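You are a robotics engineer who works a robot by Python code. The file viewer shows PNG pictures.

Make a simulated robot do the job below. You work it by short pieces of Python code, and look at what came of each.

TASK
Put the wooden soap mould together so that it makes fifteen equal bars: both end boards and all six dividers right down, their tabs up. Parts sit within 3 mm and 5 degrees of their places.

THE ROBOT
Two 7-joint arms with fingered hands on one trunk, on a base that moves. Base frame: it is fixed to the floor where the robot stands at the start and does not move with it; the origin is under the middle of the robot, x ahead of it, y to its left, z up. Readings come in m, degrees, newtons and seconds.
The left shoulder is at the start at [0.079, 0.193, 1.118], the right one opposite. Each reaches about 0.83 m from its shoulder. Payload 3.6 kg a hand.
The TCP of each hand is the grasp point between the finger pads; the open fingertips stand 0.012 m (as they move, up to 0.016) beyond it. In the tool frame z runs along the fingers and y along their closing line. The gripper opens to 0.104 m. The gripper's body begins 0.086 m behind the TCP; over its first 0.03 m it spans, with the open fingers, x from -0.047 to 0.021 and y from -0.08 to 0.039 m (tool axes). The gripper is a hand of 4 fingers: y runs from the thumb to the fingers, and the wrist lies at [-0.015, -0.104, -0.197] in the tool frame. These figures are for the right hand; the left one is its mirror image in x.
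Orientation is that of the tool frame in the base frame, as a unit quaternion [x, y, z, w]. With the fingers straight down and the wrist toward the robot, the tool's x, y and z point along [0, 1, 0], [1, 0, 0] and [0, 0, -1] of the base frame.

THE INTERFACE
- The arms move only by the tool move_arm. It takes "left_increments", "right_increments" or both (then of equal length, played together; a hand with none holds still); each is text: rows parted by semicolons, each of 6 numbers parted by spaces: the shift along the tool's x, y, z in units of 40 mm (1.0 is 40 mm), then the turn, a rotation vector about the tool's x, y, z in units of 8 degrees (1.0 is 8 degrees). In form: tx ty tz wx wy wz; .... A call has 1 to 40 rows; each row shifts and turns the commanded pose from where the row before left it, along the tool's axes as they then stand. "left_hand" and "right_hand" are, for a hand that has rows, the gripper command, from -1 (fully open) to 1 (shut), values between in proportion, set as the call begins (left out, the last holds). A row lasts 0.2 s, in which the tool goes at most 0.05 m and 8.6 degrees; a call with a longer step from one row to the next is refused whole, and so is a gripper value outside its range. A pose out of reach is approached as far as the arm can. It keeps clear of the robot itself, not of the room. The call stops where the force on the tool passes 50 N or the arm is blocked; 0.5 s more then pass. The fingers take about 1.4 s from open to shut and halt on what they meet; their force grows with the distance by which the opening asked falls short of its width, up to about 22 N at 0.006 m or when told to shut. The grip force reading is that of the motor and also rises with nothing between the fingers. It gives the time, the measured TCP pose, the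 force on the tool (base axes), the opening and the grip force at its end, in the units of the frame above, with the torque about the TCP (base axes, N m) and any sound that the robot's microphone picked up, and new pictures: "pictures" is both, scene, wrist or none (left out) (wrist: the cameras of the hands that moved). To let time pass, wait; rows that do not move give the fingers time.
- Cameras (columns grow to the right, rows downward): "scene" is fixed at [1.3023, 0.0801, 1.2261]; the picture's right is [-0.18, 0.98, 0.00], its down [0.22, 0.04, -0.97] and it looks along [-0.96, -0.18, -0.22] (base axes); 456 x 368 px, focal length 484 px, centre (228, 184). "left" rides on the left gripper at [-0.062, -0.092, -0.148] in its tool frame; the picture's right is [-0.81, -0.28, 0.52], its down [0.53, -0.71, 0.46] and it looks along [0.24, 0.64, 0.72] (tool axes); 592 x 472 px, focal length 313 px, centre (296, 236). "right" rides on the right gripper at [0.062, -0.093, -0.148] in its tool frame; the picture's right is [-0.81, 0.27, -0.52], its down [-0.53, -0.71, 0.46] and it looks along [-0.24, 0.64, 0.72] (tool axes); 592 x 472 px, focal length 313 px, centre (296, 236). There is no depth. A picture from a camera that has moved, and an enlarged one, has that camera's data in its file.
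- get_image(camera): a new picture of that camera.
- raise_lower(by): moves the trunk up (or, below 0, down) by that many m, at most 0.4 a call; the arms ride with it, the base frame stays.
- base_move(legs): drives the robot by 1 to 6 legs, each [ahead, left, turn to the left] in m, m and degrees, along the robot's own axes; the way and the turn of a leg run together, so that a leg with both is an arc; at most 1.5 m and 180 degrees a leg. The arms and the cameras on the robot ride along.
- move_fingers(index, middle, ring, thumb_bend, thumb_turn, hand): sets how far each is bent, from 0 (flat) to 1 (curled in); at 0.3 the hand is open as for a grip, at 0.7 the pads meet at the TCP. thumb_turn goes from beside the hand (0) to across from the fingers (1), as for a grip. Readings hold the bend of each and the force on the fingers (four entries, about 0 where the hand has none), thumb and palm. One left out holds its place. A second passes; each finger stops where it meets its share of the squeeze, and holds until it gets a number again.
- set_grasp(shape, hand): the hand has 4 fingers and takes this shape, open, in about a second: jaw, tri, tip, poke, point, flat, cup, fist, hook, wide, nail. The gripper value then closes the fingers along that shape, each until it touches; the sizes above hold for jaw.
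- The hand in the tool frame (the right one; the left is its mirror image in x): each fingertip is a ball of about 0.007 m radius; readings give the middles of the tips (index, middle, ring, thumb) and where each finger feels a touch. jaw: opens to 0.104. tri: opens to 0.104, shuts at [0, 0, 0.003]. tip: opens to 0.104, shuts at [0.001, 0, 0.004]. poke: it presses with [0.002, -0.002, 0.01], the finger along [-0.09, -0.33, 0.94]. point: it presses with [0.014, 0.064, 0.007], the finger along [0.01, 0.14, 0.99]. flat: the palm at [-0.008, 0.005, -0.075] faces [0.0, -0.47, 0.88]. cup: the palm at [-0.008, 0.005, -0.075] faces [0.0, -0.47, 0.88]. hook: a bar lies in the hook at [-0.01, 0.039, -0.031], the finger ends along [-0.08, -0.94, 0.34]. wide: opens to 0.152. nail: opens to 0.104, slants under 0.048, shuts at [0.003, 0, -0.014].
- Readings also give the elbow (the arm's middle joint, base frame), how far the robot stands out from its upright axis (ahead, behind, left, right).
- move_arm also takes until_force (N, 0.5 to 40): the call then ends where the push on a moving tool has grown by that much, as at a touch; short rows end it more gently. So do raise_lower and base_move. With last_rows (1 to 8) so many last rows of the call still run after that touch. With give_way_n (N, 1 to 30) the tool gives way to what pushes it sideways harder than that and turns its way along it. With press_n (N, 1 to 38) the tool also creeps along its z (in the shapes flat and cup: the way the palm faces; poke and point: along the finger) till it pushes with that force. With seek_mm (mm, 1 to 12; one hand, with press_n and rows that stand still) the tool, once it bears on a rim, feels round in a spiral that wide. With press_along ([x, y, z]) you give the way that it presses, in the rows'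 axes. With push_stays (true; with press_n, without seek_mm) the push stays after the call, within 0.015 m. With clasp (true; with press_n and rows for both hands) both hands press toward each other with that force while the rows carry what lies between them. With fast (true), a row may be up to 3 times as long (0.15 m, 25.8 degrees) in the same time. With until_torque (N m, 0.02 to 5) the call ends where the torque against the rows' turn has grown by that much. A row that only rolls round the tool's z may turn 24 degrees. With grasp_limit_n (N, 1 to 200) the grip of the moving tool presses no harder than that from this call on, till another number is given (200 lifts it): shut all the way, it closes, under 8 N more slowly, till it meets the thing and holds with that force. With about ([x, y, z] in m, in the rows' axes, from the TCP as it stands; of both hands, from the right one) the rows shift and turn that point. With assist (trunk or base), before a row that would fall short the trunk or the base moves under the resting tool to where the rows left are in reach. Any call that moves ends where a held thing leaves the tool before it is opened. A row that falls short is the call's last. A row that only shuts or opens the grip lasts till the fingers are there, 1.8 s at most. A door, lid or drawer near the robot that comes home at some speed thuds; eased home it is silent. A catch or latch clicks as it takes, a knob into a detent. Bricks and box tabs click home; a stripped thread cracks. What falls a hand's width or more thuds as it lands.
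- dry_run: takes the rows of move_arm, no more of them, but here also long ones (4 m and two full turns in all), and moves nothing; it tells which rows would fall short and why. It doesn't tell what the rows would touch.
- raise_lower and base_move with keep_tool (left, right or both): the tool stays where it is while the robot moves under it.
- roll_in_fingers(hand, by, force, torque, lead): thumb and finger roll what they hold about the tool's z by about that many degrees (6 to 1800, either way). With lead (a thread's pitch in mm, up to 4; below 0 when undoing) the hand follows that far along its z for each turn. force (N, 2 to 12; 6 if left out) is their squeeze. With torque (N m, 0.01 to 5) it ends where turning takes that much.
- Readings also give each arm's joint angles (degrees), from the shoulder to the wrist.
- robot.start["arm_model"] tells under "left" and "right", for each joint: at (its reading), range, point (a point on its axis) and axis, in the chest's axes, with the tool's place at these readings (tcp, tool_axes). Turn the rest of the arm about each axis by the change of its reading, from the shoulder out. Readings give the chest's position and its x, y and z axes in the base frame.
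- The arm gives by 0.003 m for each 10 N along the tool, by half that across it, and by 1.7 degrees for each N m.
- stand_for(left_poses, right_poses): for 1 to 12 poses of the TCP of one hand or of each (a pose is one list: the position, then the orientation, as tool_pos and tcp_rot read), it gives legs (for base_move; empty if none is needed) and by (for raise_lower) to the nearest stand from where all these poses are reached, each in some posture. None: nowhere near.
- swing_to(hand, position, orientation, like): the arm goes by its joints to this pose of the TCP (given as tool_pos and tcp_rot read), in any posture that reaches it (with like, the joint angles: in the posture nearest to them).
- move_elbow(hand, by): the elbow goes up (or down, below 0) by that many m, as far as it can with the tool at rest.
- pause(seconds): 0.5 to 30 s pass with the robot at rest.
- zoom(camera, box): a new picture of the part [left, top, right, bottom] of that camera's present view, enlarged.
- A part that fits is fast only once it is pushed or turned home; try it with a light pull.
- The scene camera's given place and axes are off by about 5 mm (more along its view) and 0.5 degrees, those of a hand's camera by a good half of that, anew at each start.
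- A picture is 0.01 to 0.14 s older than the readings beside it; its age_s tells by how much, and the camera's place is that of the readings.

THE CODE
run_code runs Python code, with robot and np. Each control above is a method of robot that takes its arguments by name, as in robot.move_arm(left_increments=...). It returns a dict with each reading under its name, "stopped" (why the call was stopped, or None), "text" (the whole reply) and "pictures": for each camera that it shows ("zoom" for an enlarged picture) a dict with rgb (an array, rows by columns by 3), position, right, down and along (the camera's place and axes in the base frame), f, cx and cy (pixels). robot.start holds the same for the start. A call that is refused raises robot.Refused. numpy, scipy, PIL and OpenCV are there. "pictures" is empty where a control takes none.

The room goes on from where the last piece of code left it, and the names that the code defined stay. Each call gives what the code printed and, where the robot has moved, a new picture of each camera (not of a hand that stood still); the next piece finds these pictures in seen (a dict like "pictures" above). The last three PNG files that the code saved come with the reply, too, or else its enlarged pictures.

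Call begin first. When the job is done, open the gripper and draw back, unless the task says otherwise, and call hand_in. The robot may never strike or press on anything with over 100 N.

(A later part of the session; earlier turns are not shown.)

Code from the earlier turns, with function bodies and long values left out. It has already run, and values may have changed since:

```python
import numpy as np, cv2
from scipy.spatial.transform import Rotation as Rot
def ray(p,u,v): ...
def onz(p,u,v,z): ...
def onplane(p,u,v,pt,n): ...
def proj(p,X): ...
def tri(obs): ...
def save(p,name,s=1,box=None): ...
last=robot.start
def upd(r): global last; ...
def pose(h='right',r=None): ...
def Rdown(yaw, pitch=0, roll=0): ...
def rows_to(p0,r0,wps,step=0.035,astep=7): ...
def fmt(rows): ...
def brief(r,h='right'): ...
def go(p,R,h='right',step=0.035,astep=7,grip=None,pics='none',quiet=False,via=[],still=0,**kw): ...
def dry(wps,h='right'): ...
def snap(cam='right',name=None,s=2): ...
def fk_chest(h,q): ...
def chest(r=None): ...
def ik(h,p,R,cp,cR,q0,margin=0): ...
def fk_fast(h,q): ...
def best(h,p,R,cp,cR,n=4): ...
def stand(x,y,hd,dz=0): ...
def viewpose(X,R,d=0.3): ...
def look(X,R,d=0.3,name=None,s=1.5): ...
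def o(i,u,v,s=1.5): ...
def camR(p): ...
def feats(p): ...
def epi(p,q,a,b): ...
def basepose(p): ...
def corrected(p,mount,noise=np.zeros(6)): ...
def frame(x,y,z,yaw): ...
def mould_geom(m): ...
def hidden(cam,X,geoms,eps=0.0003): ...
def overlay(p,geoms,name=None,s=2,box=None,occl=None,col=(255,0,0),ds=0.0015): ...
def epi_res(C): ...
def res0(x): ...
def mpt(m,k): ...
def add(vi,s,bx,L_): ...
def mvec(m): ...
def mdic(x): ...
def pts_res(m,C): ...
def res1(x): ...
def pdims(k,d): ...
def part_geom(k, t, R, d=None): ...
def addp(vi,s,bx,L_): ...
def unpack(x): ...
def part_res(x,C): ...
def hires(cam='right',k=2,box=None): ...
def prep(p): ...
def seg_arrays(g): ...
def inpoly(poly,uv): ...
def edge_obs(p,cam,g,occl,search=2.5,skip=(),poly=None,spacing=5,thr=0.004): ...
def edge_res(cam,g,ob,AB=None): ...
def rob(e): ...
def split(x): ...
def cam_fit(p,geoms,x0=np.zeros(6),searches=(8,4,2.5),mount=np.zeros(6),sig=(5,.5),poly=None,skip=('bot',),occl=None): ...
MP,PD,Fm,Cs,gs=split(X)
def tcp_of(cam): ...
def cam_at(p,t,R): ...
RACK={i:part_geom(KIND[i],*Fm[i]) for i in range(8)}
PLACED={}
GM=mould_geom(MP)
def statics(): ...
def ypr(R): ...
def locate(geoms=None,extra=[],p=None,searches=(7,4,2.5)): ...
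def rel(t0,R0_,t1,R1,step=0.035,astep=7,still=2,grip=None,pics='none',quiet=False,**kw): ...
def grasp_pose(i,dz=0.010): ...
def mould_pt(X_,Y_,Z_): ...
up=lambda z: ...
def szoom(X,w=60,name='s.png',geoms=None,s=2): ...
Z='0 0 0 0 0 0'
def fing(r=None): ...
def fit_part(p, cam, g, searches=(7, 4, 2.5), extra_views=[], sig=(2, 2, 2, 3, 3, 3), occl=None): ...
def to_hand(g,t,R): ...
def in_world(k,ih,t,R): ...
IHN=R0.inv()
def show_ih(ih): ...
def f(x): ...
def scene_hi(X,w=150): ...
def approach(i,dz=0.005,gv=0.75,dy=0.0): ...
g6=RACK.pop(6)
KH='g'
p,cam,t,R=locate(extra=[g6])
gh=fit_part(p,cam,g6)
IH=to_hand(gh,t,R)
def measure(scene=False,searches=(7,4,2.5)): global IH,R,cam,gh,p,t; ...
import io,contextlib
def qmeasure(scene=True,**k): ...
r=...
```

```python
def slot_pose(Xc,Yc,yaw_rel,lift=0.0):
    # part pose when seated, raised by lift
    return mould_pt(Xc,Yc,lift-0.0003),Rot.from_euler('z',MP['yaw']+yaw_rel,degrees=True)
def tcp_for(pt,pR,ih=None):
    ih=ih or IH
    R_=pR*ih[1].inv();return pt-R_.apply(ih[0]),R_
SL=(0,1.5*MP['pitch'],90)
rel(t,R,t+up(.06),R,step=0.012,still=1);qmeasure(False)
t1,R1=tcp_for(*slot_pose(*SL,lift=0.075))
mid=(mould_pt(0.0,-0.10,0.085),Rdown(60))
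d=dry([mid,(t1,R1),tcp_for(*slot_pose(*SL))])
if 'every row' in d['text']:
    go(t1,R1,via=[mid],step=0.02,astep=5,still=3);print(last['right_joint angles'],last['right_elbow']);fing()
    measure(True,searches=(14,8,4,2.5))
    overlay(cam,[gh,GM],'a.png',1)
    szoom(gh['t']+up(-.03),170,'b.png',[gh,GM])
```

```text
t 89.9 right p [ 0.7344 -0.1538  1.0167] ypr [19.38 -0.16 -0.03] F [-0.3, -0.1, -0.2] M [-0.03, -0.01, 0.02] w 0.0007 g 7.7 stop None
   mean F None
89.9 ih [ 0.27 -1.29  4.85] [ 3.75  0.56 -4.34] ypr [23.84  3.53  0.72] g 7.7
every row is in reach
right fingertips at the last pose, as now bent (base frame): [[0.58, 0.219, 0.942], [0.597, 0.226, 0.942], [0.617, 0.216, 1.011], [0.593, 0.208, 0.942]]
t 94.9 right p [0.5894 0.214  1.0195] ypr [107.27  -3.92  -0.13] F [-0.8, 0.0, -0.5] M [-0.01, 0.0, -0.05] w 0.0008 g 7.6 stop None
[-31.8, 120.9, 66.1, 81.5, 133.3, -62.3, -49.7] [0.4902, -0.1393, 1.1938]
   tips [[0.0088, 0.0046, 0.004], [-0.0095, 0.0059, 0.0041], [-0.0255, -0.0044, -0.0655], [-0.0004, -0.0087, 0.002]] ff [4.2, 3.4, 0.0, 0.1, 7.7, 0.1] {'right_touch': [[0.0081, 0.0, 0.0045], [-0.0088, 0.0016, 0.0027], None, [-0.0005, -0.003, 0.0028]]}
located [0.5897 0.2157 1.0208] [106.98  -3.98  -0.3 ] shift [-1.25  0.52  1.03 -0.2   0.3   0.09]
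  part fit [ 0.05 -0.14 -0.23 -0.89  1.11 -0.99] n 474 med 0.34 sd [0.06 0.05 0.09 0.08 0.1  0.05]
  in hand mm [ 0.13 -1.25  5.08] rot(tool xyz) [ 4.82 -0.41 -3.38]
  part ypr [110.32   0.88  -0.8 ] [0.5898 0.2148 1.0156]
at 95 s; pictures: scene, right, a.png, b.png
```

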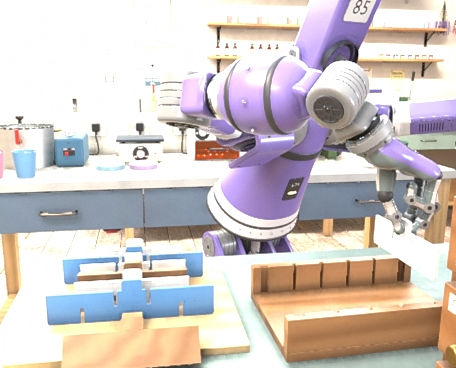

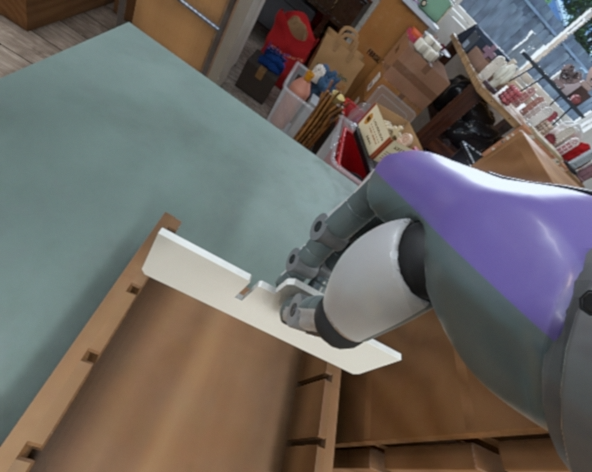

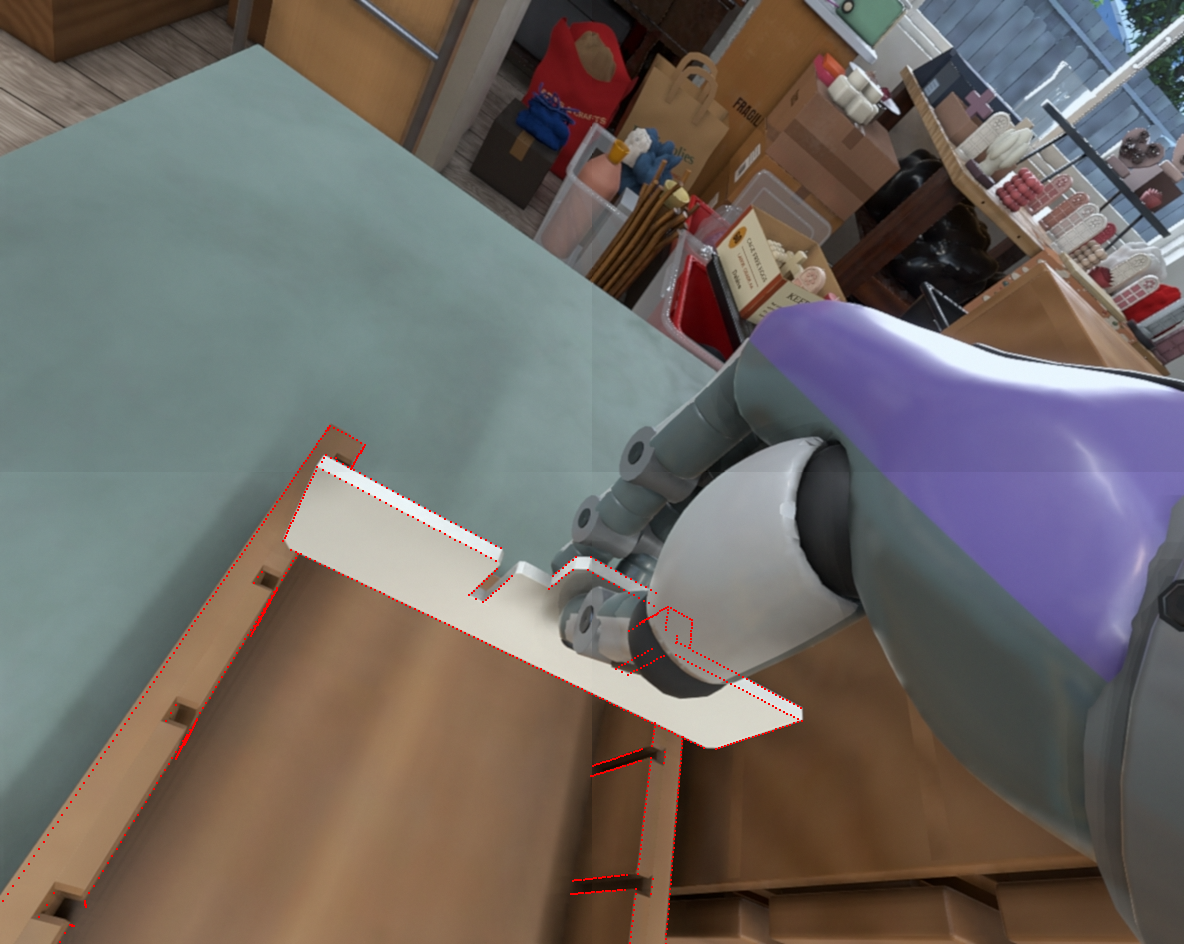

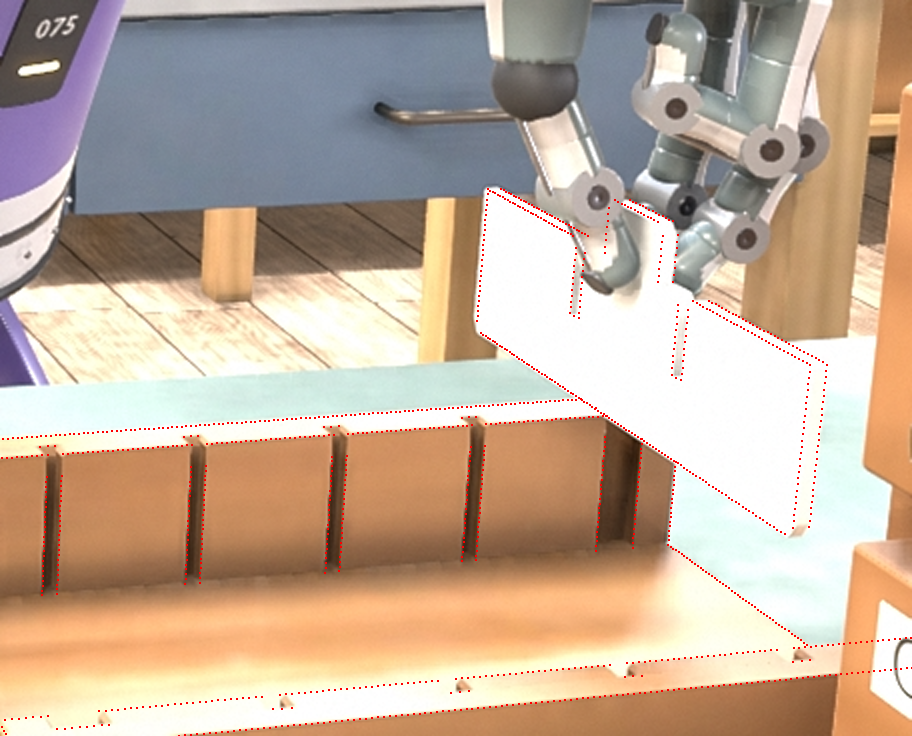

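```python
def errs():
    pt,pR=slot_pose(*SL);l,ht,h=pdims(KH,PD)
    E=np.array([pR.inv().apply(gh['t']+gh['R']@[0,s*l,-h]-pt)-[0,s*l,-h] for s in(1,-1)])*1000
    a_=(pR.inv()*Rot.from_matrix(gh['R'])).as_rotvec(degrees=True)
    print('  ends (across,along,lift) mm +:',np.round(E[0],1),' -:',np.round(E[1],1),'tilt(roll,lean,yaw)',np.round(a_,1),'F',last.get('right_mean force'),'g',last['right_gripper_force'])
    return E,a_
def servo(lift,n=3,tol=0.45,step=0.01):
    for i in range(n):
        t1,R1=tcp_for(*slot_pose(*SL,lift=lift))
        r=rel(t,R,t1,R1,step=step,astep=3,still=3,quiet=True,until_force=4)
        if r['stopped']:print(r['stopped'])
        qmeasure();E,a_=errs()
        if np.abs(E[:,:2]).max()<tol and np.abs(a_).max()<1: break
    return E,a_
servo(0.055,1);servo(0.0485)
overlay(cam,[gh,GM],'a.png',2,(200,400,820,850))
szoom(gh['t']+up(-.03),130,'b.png',[gh,GM])
```

```text
96.6 ih [ 0.22 -1.41  4.66] [ 4.85 -0.46 -3.56] ypr [111.85   0.24  -0.2 ] g 7.9
  ends (across,along,lift) mm +: [-0.9 -1.3 54.7]  -: [-0.2 -1.3 55.3] tilt(roll,lean,yaw) [-0.2  0.2  0.3] F [-0.04, -0.09, -0.45] g 7.9
97.6 ih [ 0.22 -1.49  4.56] [ 5.26  0.47 -4.74] ypr [113.07   0.54   1.17] g 8.8
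  ends (across,along,lift) mm +: [-2.4  1.7 50.9]  -: [ 1.9  1.8 47.5] tilt(roll,lean,yaw) [1.2 0.6 1.5] F [0.22, -0.05, -0.1] g 8.8
98.6 ih [ 0.21 -1.46  4.6 ] [ 5.32  0.47 -4.73] ypr [111.54   0.05   0.03] g 8.2
  ends (across,along,lift) mm +: [-0.4 -0.4 48.8]  -: [-0.5 -0.4 48.7] tilt(roll,lean,yaw) [ 0.  0. -0.] F [-0.02, 0.15, -0.46] g 8.2
99.7 ih [ 0.25 -1.47  4.56] [ 5.31  0.46 -4.66] ypr [111.49   0.03   0.04] g 8.1
  ends (across,along,lift) mm +: [-0.1  0.6 47.6]  -: [-0.3  0.6 47.5] tilt(roll,lean,yaw) [ 0.   0.  -0.1] F [-0.02, -0.24, -0.15] g 8.1
at 100 s; pictures: scene, right, a.png, b.png
```

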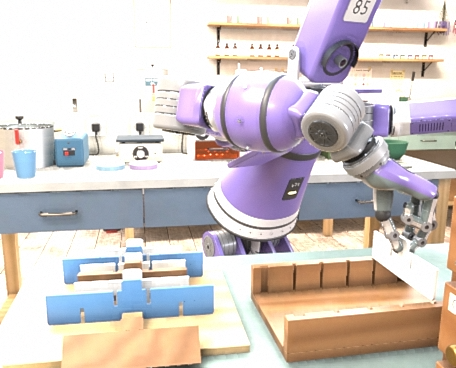

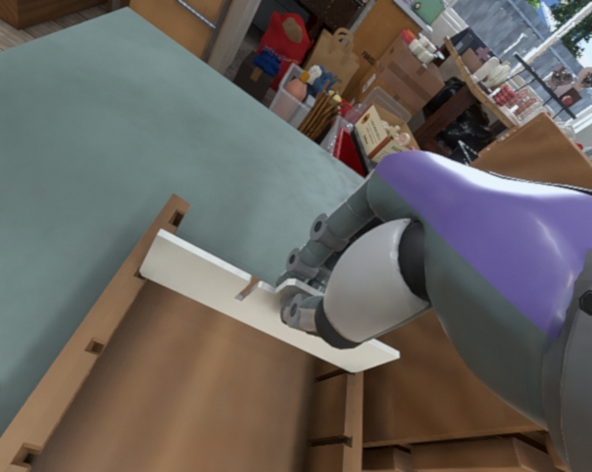

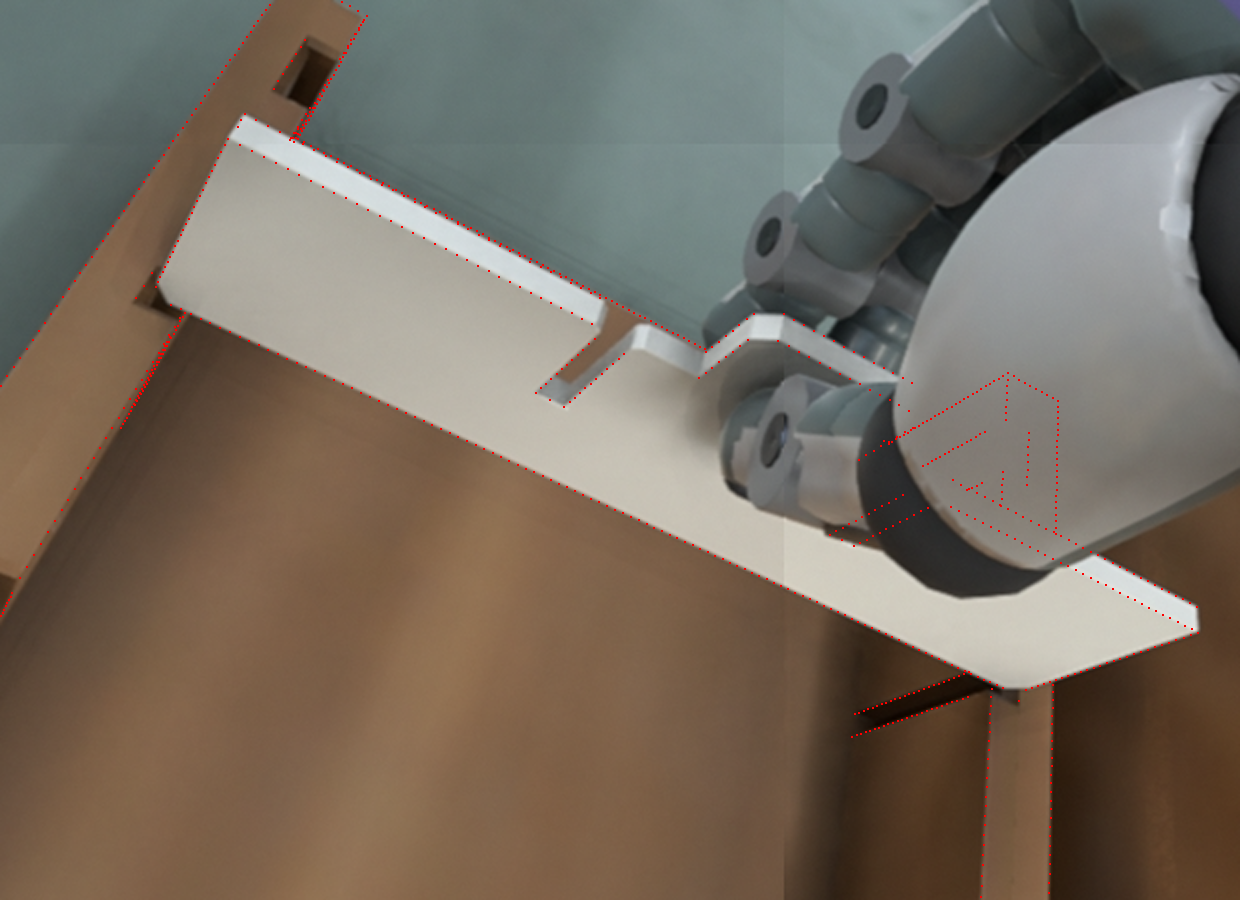

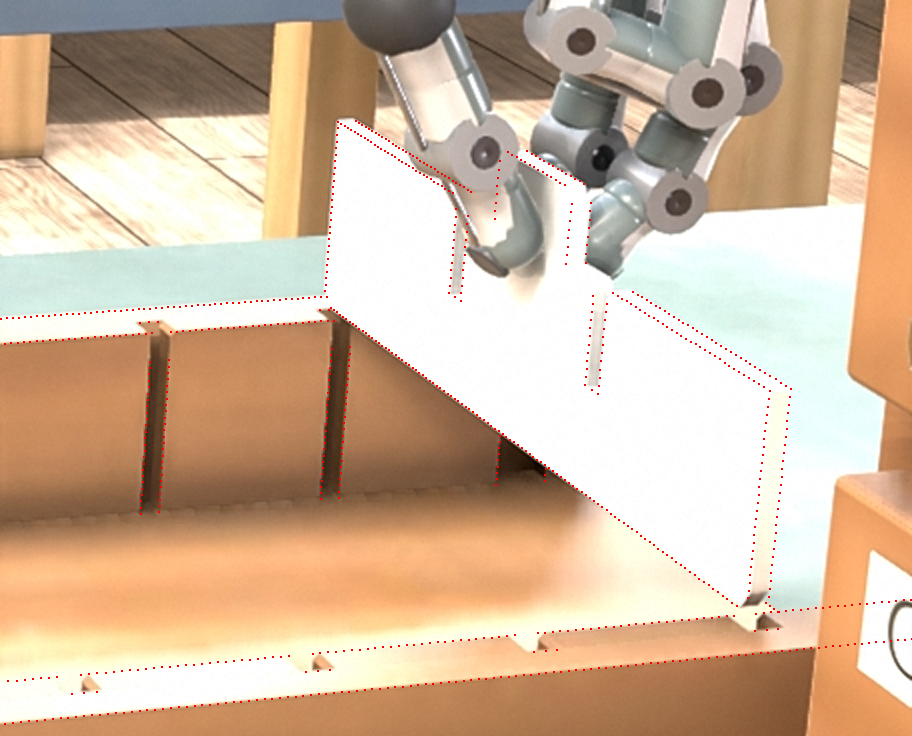

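```python
def down(dz,step=0.003,f=3,lat=(0,0)):
    pR=slot_pose(*SL)[1]
    r=rel(t,R,t-up(dz)+pR.apply([lat[0]*1e-3,lat[1]*1e-3,0]),R,step=step,still=2,quiet=True,until_force=f)
    if r['stopped']:print(r['stopped'])
    qmeasure();E,a_=errs();return r,E,a_
r,E,a_=down(0.010,lat=(0,-0.3))
if not r['stopped'] and E[:,2].max()<41:
    r,E,a_=down(0.018)
overlay(cam,[gh,GM],'a.png',2,(200,400,820,850))
szoom(gh['t']+up(-.02),130,'b.png',[gh,GM])
```

```text
101.1 ih [ 0.26 -1.48  4.57] [ 7.29 -4.41 -4.1 ] ypr [110.21   2.28  -5.11] g 7.7
  ends (across,along,lift) mm +: [ 0.9 -3.7 31.5]  -: [-2.4 -3.  46.3] tilt(roll,lean,yaw) [-5.1  2.3 -1.3] F [-0.09, 0.17, 0.68] g 7.7
at 101 s; pictures: scene, right, a.png, b.png
```

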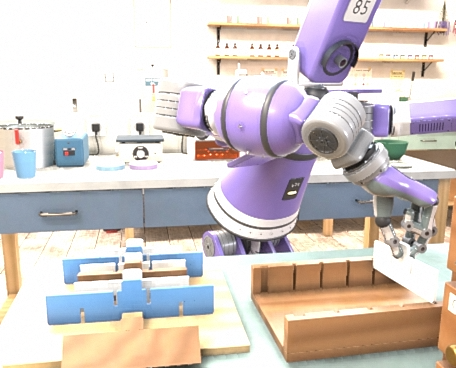

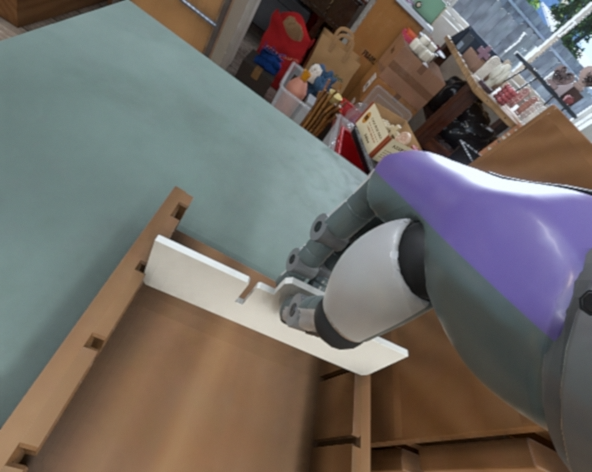

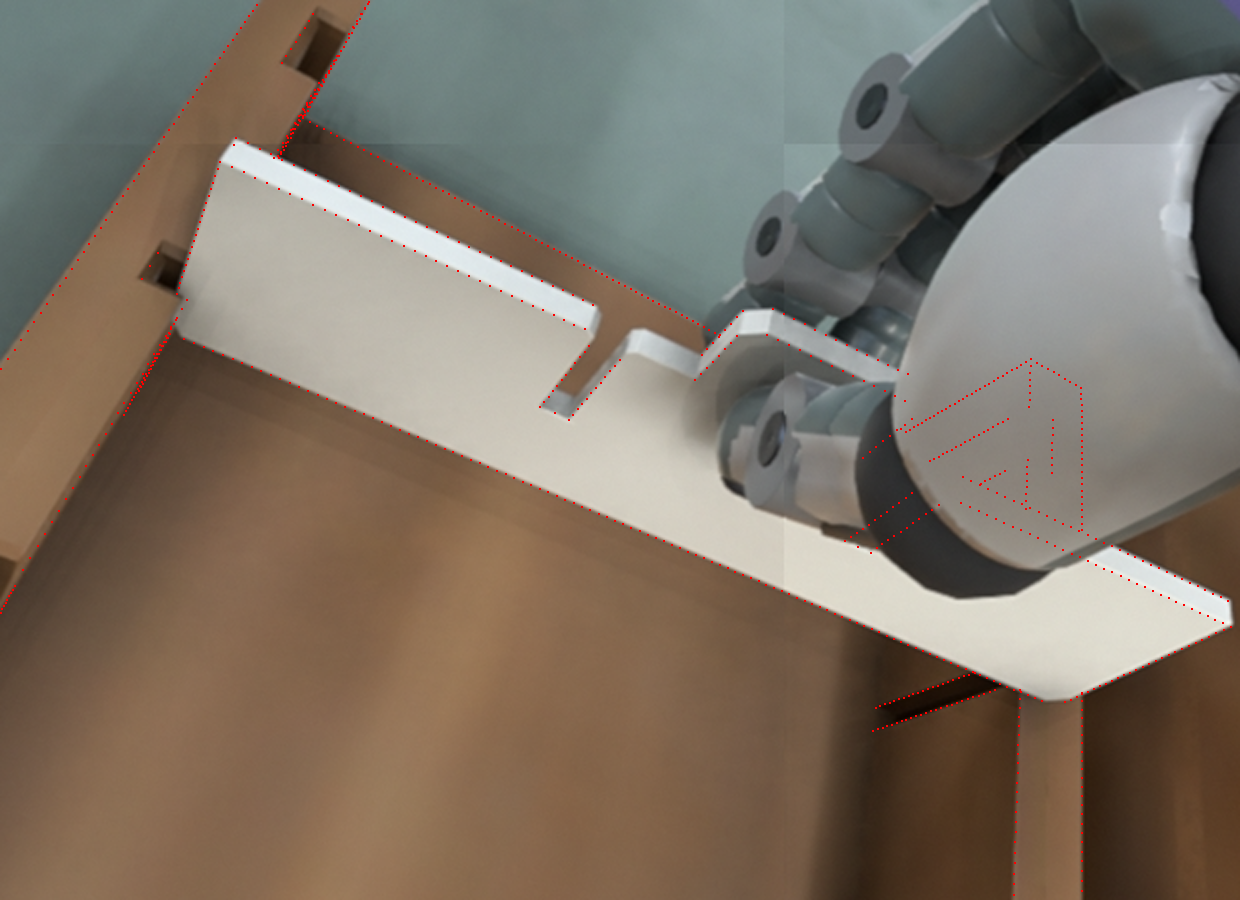

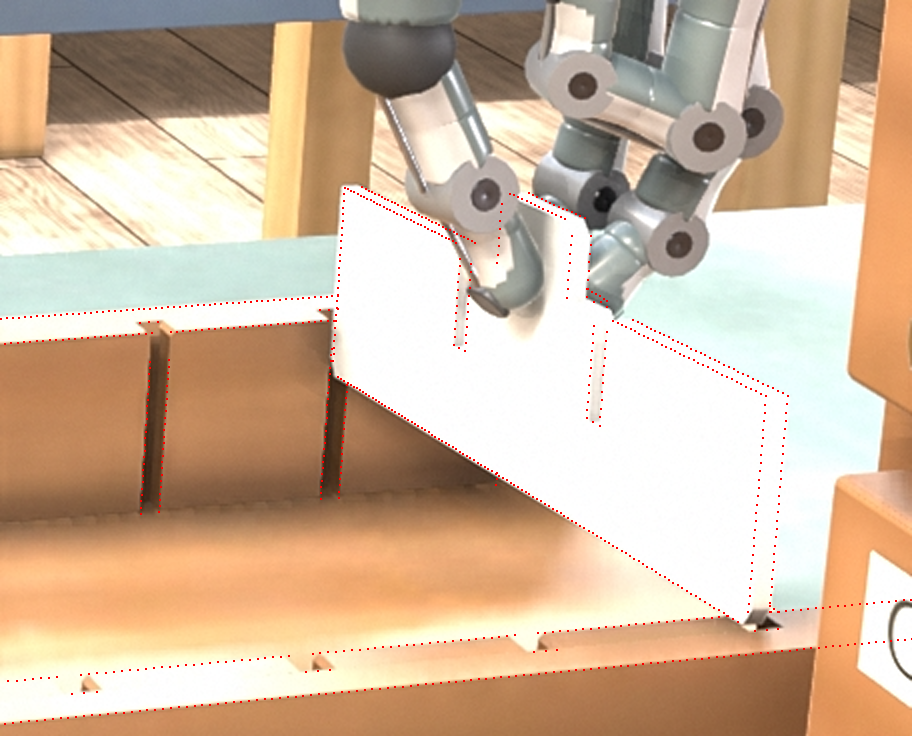

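```python
def pose_from_ends(ap,am,along,lp,lm,lean=0):
    pt,pR=slot_pose(*SL);l,ht,h=pdims(KH,PD)
    Pp=np.array([ap*1e-3,l,lp*1e-3]);Pm=np.array([am*1e-3,-l,lm*1e-3])
    y=(Pp-Pm)/np.linalg.norm(Pp-Pm);z0=np.array([np.sin(np.radians(lean)),0,np.cos(np.radians(lean))])
    x=np.cross(y,z0);x/=np.linalg.norm(x);z=np.cross(x,y);M_=Rot.from_matrix(np.array([x,y,z]).T)
    c=(Pp+Pm)/2+[0,along*1e-3,-h]
    return pt+pR.apply(c+M_.apply([0,0,h])),pR*M_
def steer(ap,am,along,lp,lm,lean=0,f=3,step=0.002,astep=1.5):
    t1,R1=tcp_for(*pose_from_ends(ap,am,along,lp,lm,lean))
    r=rel(t,R,t1,R1,step=step,astep=astep,still=2,quiet=True,until_force=f)
    if r['stopped']:print(r['stopped'])
    qmeasure();return errs()
E,a_=steer(0.2,0.3,-1.2,37,45,lean=0.5)
overlay(cam,[gh,GM],'a.png',2,(200,400,820,850))
szoom(gh['t']+up(-.02),130,'b.png',[gh,GM])
```

```text
102.3 ih [ 0.18 -1.55  4.78] [ 6.76 -0.99 -3.24] ypr [111.49  -0.56   0.85] g 7.6
  ends (across,along,lift) mm +: [ 0.6  0.9 41.8]  -: [ 0.4  0.9 39.3] tilt(roll,lean,yaw) [ 0.9 -0.6 -0.1] F [-0.15, -0.47, -0.18] g 7.6
at 102 s; pictures: scene, a.png, b.png
```

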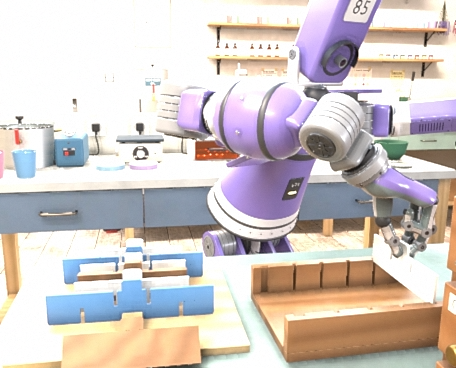

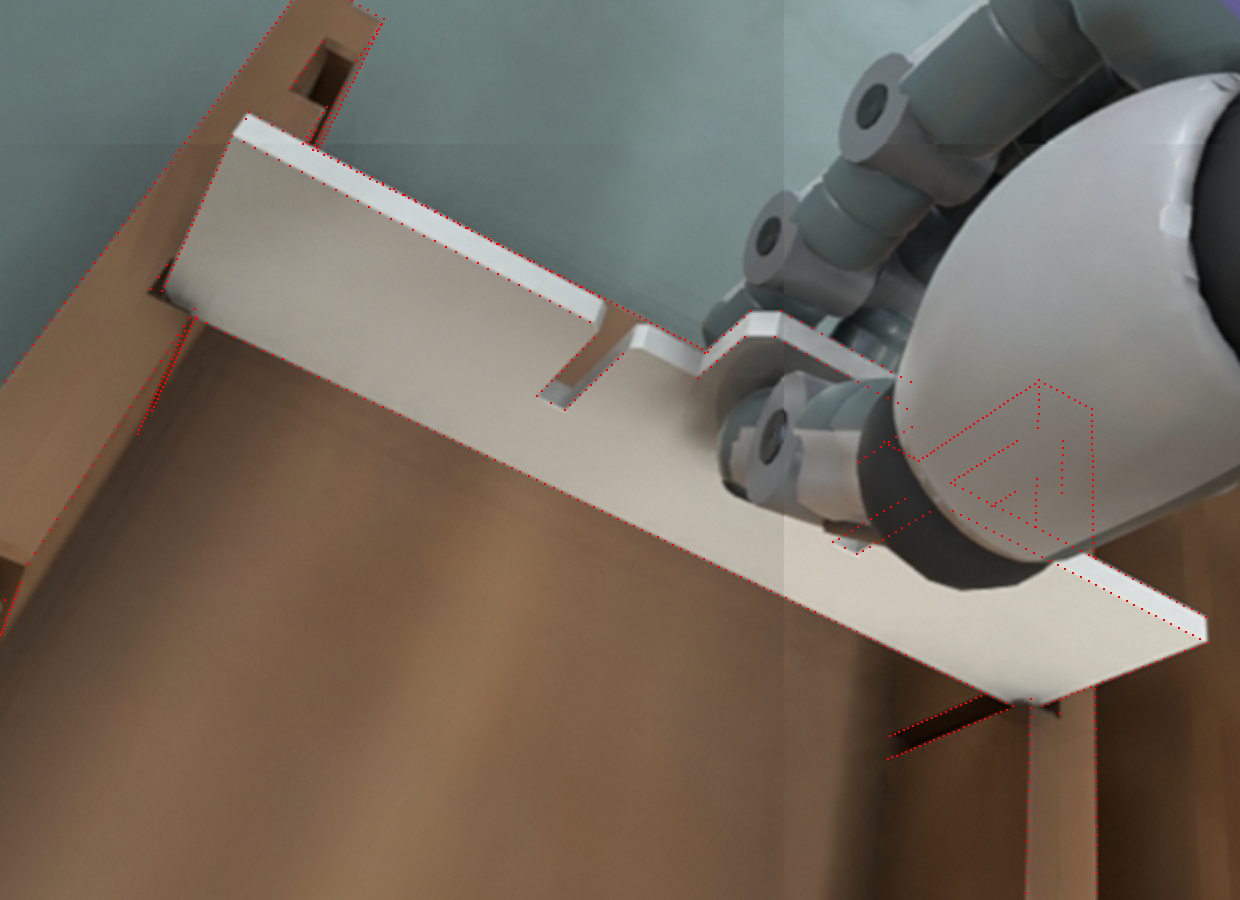

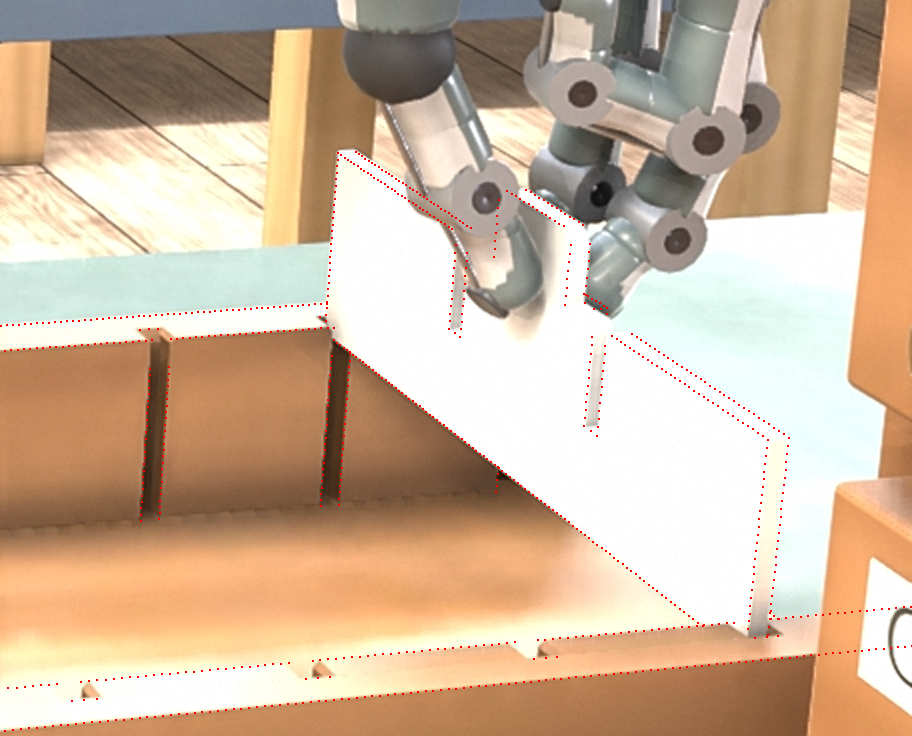

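```python
for lift in (33,20,8):
    E,a_=steer(0.1,0.1,0.2,lift,lift,step=0.003)
    if np.abs(E[:,2]-lift).max()>3: break
overlay(cam,[gh,GM],'a.png',2,(200,400,820,850))
szoom(gh['t']+up(-.02),130,'b.png',[gh,GM])
```

```text
103.5 ih [ 0.15 -1.55  4.92] [ 7.41 -1.04 -3.25] ypr [111.5    0.77   0.11] g 7.8
  ends (across,along,lift) mm +: [ 0.5  0.3 33.3]  -: [ 0.2  0.3 33. ] tilt(roll,lean,yaw) [ 0.1  0.8 -0.1] F [0.02, 0.01, -0.48] g 7.8
105.1 ih [ 0.21 -1.34  5.  ] [ 6.57 -1.04 -3.23] ypr [111.5   -1.13  -0.11] g 8.4
  ends (across,along,lift) mm +: [ 0.7  0.3 19.3]  -: [ 0.5  0.3 19.6] tilt(roll,lean,yaw) [-0.1 -1.1 -0.1] F [-0.13, 0.02, -0.17] g 8.4
106.5 ih [ 0.17 -1.17  5.19] [ 5.81 -0.97 -3.05] ypr [111.29  -0.8    0.  ] g 8.0
  ends (across,along,lift) mm +: [ 1.  -0.4  8. ]  -: [ 0.2 -0.4  7.9] tilt(roll,lean,yaw) [-0.  -0.8 -0.3] F [-0.52, 0.19, -0.49] g 8.0
at 107 s; pictures: scene, right, a.png, b.png
```

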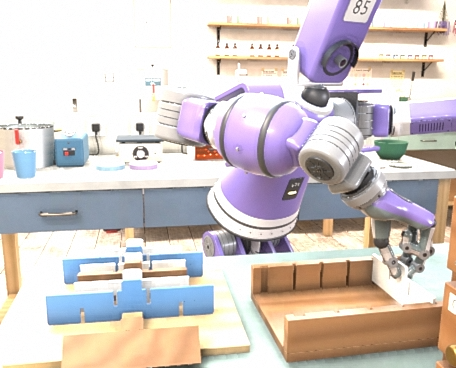

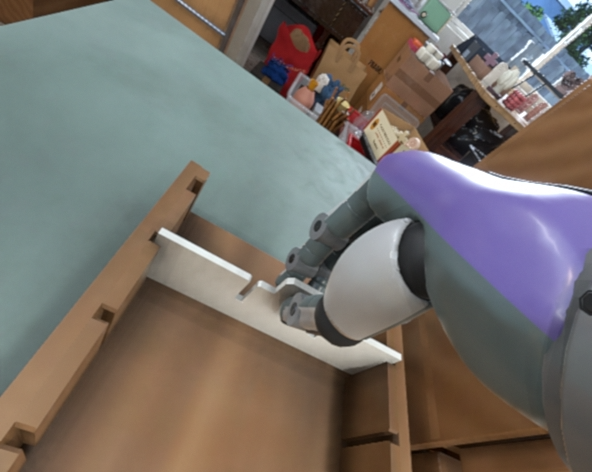

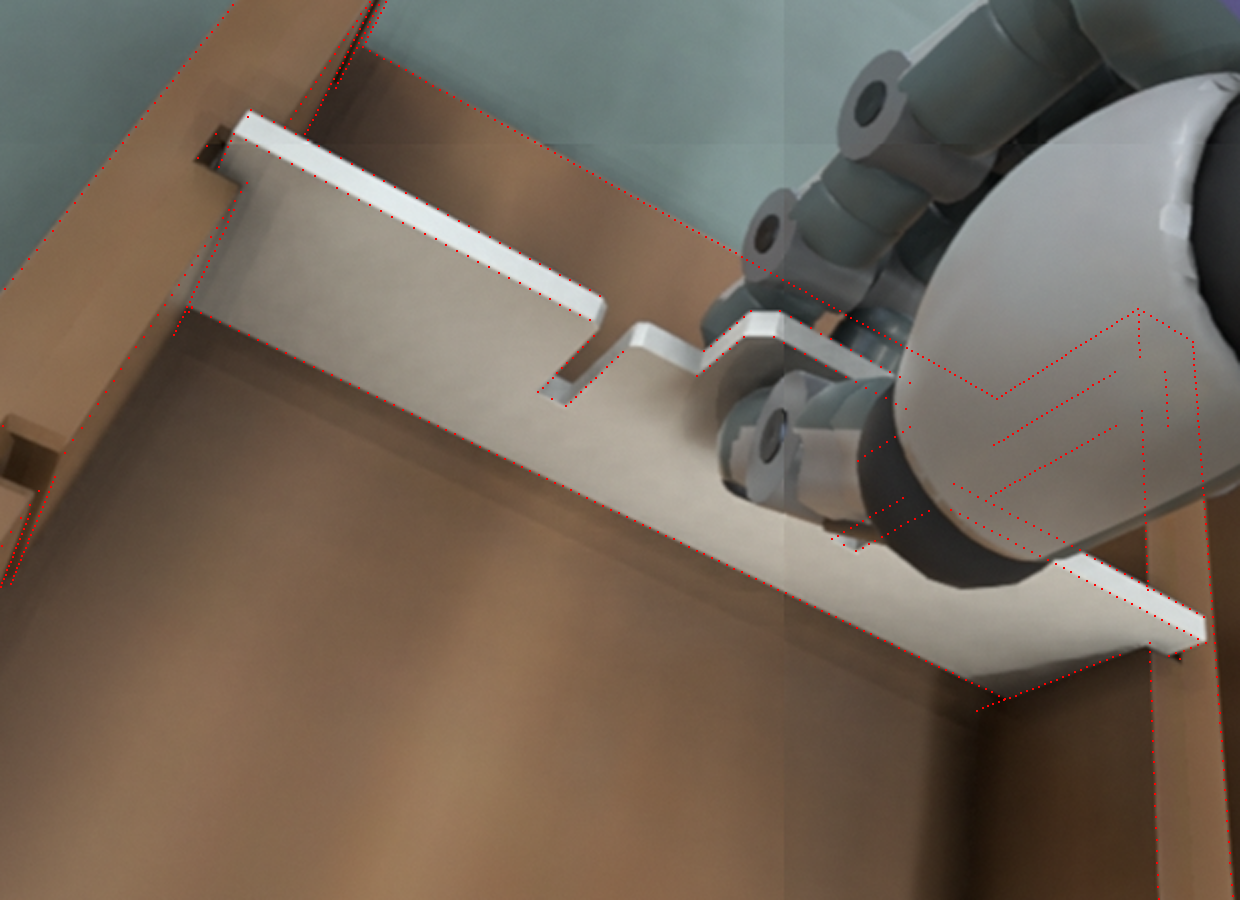

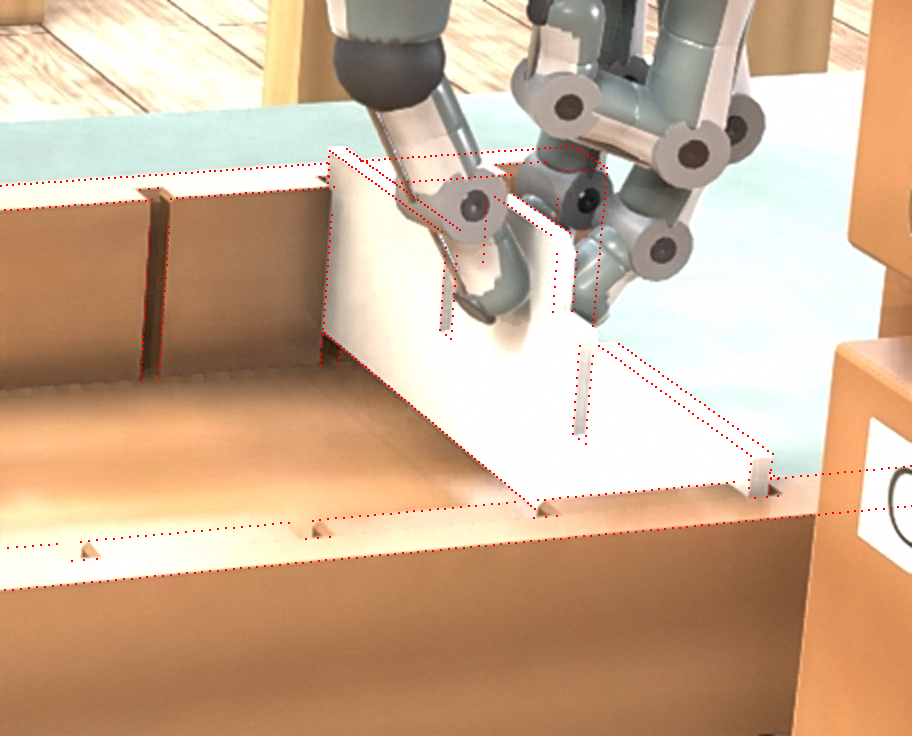

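```python
E,a_=steer(0.3,0.3,0.0,-1.5,-1.5,step=0.002)
def release(key,gv=0.72):
    global p,cam,t,R
    r=upd(robot.move_arm(right_increments=';'.join([Z]*4),right_hand=gv,pictures='none'));brief(r);fing()
    rel(t,R,t+up(.03),R,step=0.006,still=1,until_force=4)
    rel(t,R,t+up(.03),R,step=0.015,still=3,quiet=True)
    p,cam,t,R=locate(extra=[gh]);check(key,gh)
def check(key,g):
    global gh
    zs=scene_hi(g['t']+up(-.01),170)
    gh=fit_part(p,cam,g,extra_views=[(zs,zs,None)]);PLACED[key]=gh;errs()
if E[:,2].max()<1.5:
    release('g+')
    overlay(cam,[gh,GM],'a.png',1)
    szoom(gh['t']+up(-.02),130,'b.png',[gh,GM])
```

```text
stopped in row 7 (right hand): the force on the tool changed by as much as was asked; the commanded pose now lies on the row's line, as far along as the tool got
108.5 ih [ 0.34 -1.56  4.32] [ 5.21 -1.29 -2.67] ypr [111.43  -0.34  -0.12] g 7.7
  ends (across,along,lift) mm +: [0.9 0.4 0.1]  -: [0.5 0.4 0.5] tilt(roll,lean,yaw) [-0.1 -0.3 -0.1] F [-0.38, -0.43, 2.7] g 7.7
t 110.2 right p [0.5899 0.2165 0.9441] ypr [108.73  -5.56   1.29] F [-0.4, -0.3, 0.2] M [0.04, 0.02, -0.02] w 0.0139 g 0.1 stop None
   tips [[0.0092, 0.0147, 0.0043], [-0.0091, 0.0132, 0.0035], [-0.0248, -0.0066, -0.0561], [-0.0005, -0.0149, 0.0036]] ff [0.0, 0.0, 0.0, 0.0, 0.1, 0.0] {}
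t 111.8 right p [0.5908 0.2175 0.9755] ypr [108.73  -5.56   1.29] F [0.2, 0.3, -0.2] M [0.03, 0.02, -0.02] w 0.0139 g 0.0 stop None
   mean F None
located [0.591  0.2166 1.0051] [108.69  -5.49   1.44] shift [ 0.39  0.02 -0.73 -0.1  -0.1   0.09]
  part fit [-0.21 -0.08  0.48  0.22  0.23  0.08] n 462 med 0.14 sd [0.06 0.06 0.11 0.13 0.07 0.07]
  ends (across,along,lift) mm +: [0.4 0.5 0.9]  -: [0.2 0.5 0.6] tilt(roll,lean,yaw) [ 0.1 -0.1 -0.1] F [0.07, -0.11, -0.23] g 0.1
at 113 s; pictures: scene, right, a.png, b.png
```

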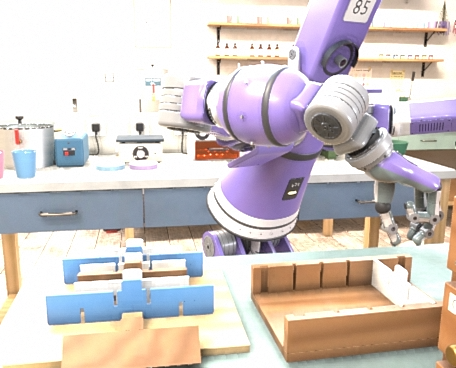

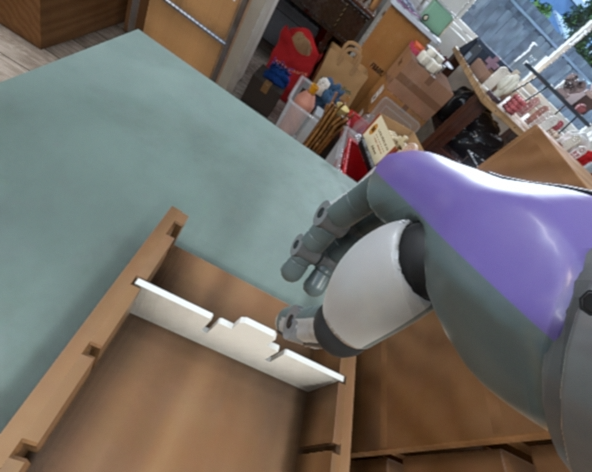

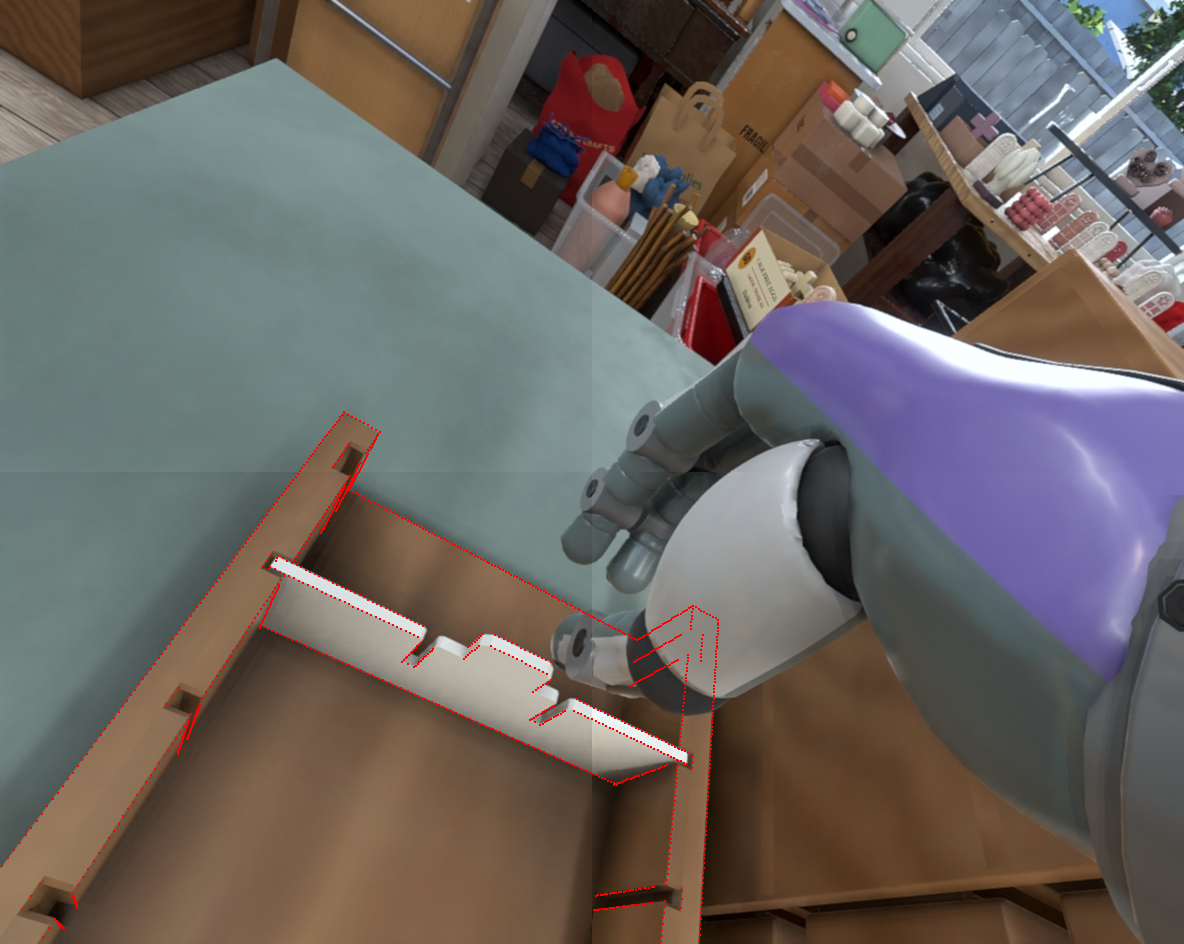

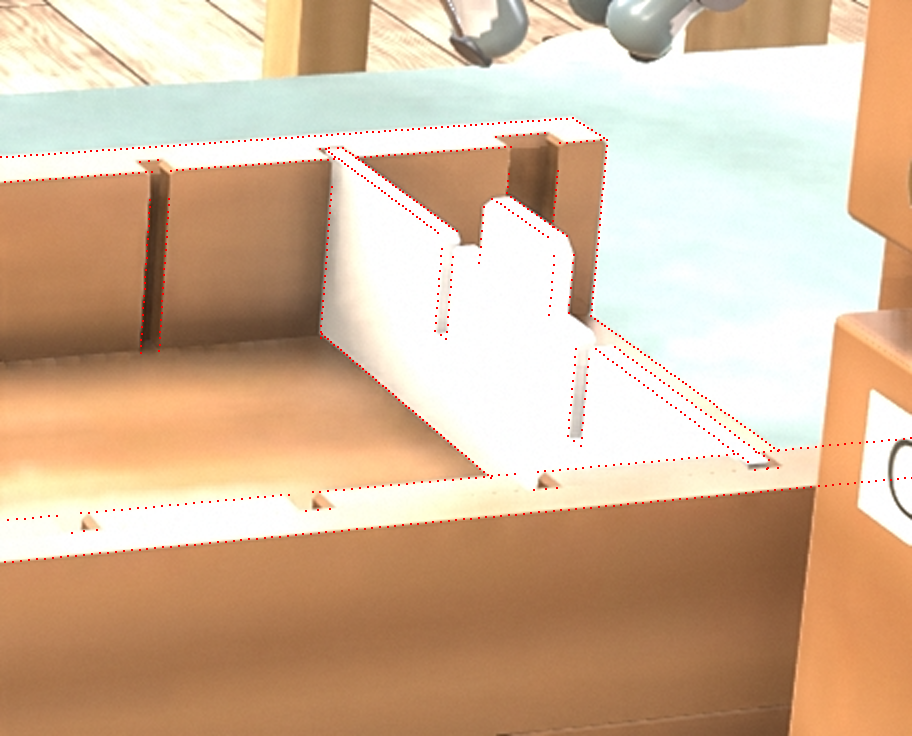

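```python
g7=RACK[7];yaw7=Rot.from_matrix(g7['R']).as_euler('ZYX',degrees=True)[0]
gR=Rdown(yaw7,-22);gp=g7['t']+g7['R']@[0,0.0003,0.0025]-gR.apply([0,-0.001,0.003]);ax=g7['R'][:,2]
print(gp,gR.apply([0,0,1]))
mid=(mould_pt(0.0,-0.10,0.10),Rdown(60))
d=dry([(pose()[0]+up(.03),pose()[1]),mid,(gp+ax*.04+up(.06),gR),(gp+ax*.04,gR),(gp,gR)])
if 'every row' in d['text']:
    go(gp+ax*.04+up(.06),gR,via=[(pose()[0]+up(.03),pose()[1]),mid],grip=0.58,still=3)
    go(gp+ax*.04+up(.01),gR,still=3)
    p,cam,t,R=locate()
    rel(t,R,gp+ax*.032,gR,still=3,step=0.006,until_force=3)
    p,cam,t,R=locate();print('err mm',g7['R'].T@(t-gp)*1000,last['right_fingertips'],last['right_joint angles'])
    overlay(cam,statics(),'a.png',1)
    szoom(g7['t']+up(.01),150,'b.png',[g7])
```

```text
[ 0.7784 -0.1348  0.9257] [ 0.353   0.1255 -0.9272]
every row is in reach
right fingertips at the last pose, as now bent (base frame): [[0.789, -0.123, 0.928], [0.795, -0.14, 0.927], [0.76, -0.169, 0.975], [0.766, -0.141, 0.917]]
t 117.0 right p [ 0.7578 -0.1431  1.0187] ypr [ 19.82 -22.2    0.1 ] F [-1.0, -0.4, -0.2] M [0.02, -0.01, -0.01] w 0.0205 g 0.0 stop None
t 118.1 right p [ 0.7569 -0.1447  0.9679] ypr [ 19.24 -22.02   0.08] F [-0.2, -1.0, -0.2] M [0.02, -0.05, 0.02] w 0.0205 g 0.0 stop None
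located [ 0.757  -0.144   0.9682] [ 19.35 -21.77  -0.07] shift [ 0.55  0.76  1.15 -0.22 -0.06 -0.17]
t 119.5 right p [ 0.7595 -0.1414  0.9521] ypr [ 19.24 -22.02   0.08] F [-1.0, -0.2, 0.3] M [-0.02, -0.03, -0.02] w 0.0205 g 0.1 stop None
   mean F [0.07, -0.12, -0.19]
located [ 0.76   -0.1406  0.9527] [ 19.43 -21.87  -0.03] shift [ 0.72  0.78  0.95 -0.04 -0.12 -0.16]
err mm [-0.317   0.7052 33.1701] [[0.0094, 0.0181, 0.0042], [-0.0088, 0.0178, 0.0038], [-0.0248, -0.0066, -0.0561], [-0.0001, -0.0191, 0.0031]] [-5.5, 62.2, 56.7, 99.3, 57.8, -50.7, 13.4]
at 120 s; pictures: scene, right, a.png, b.png
```

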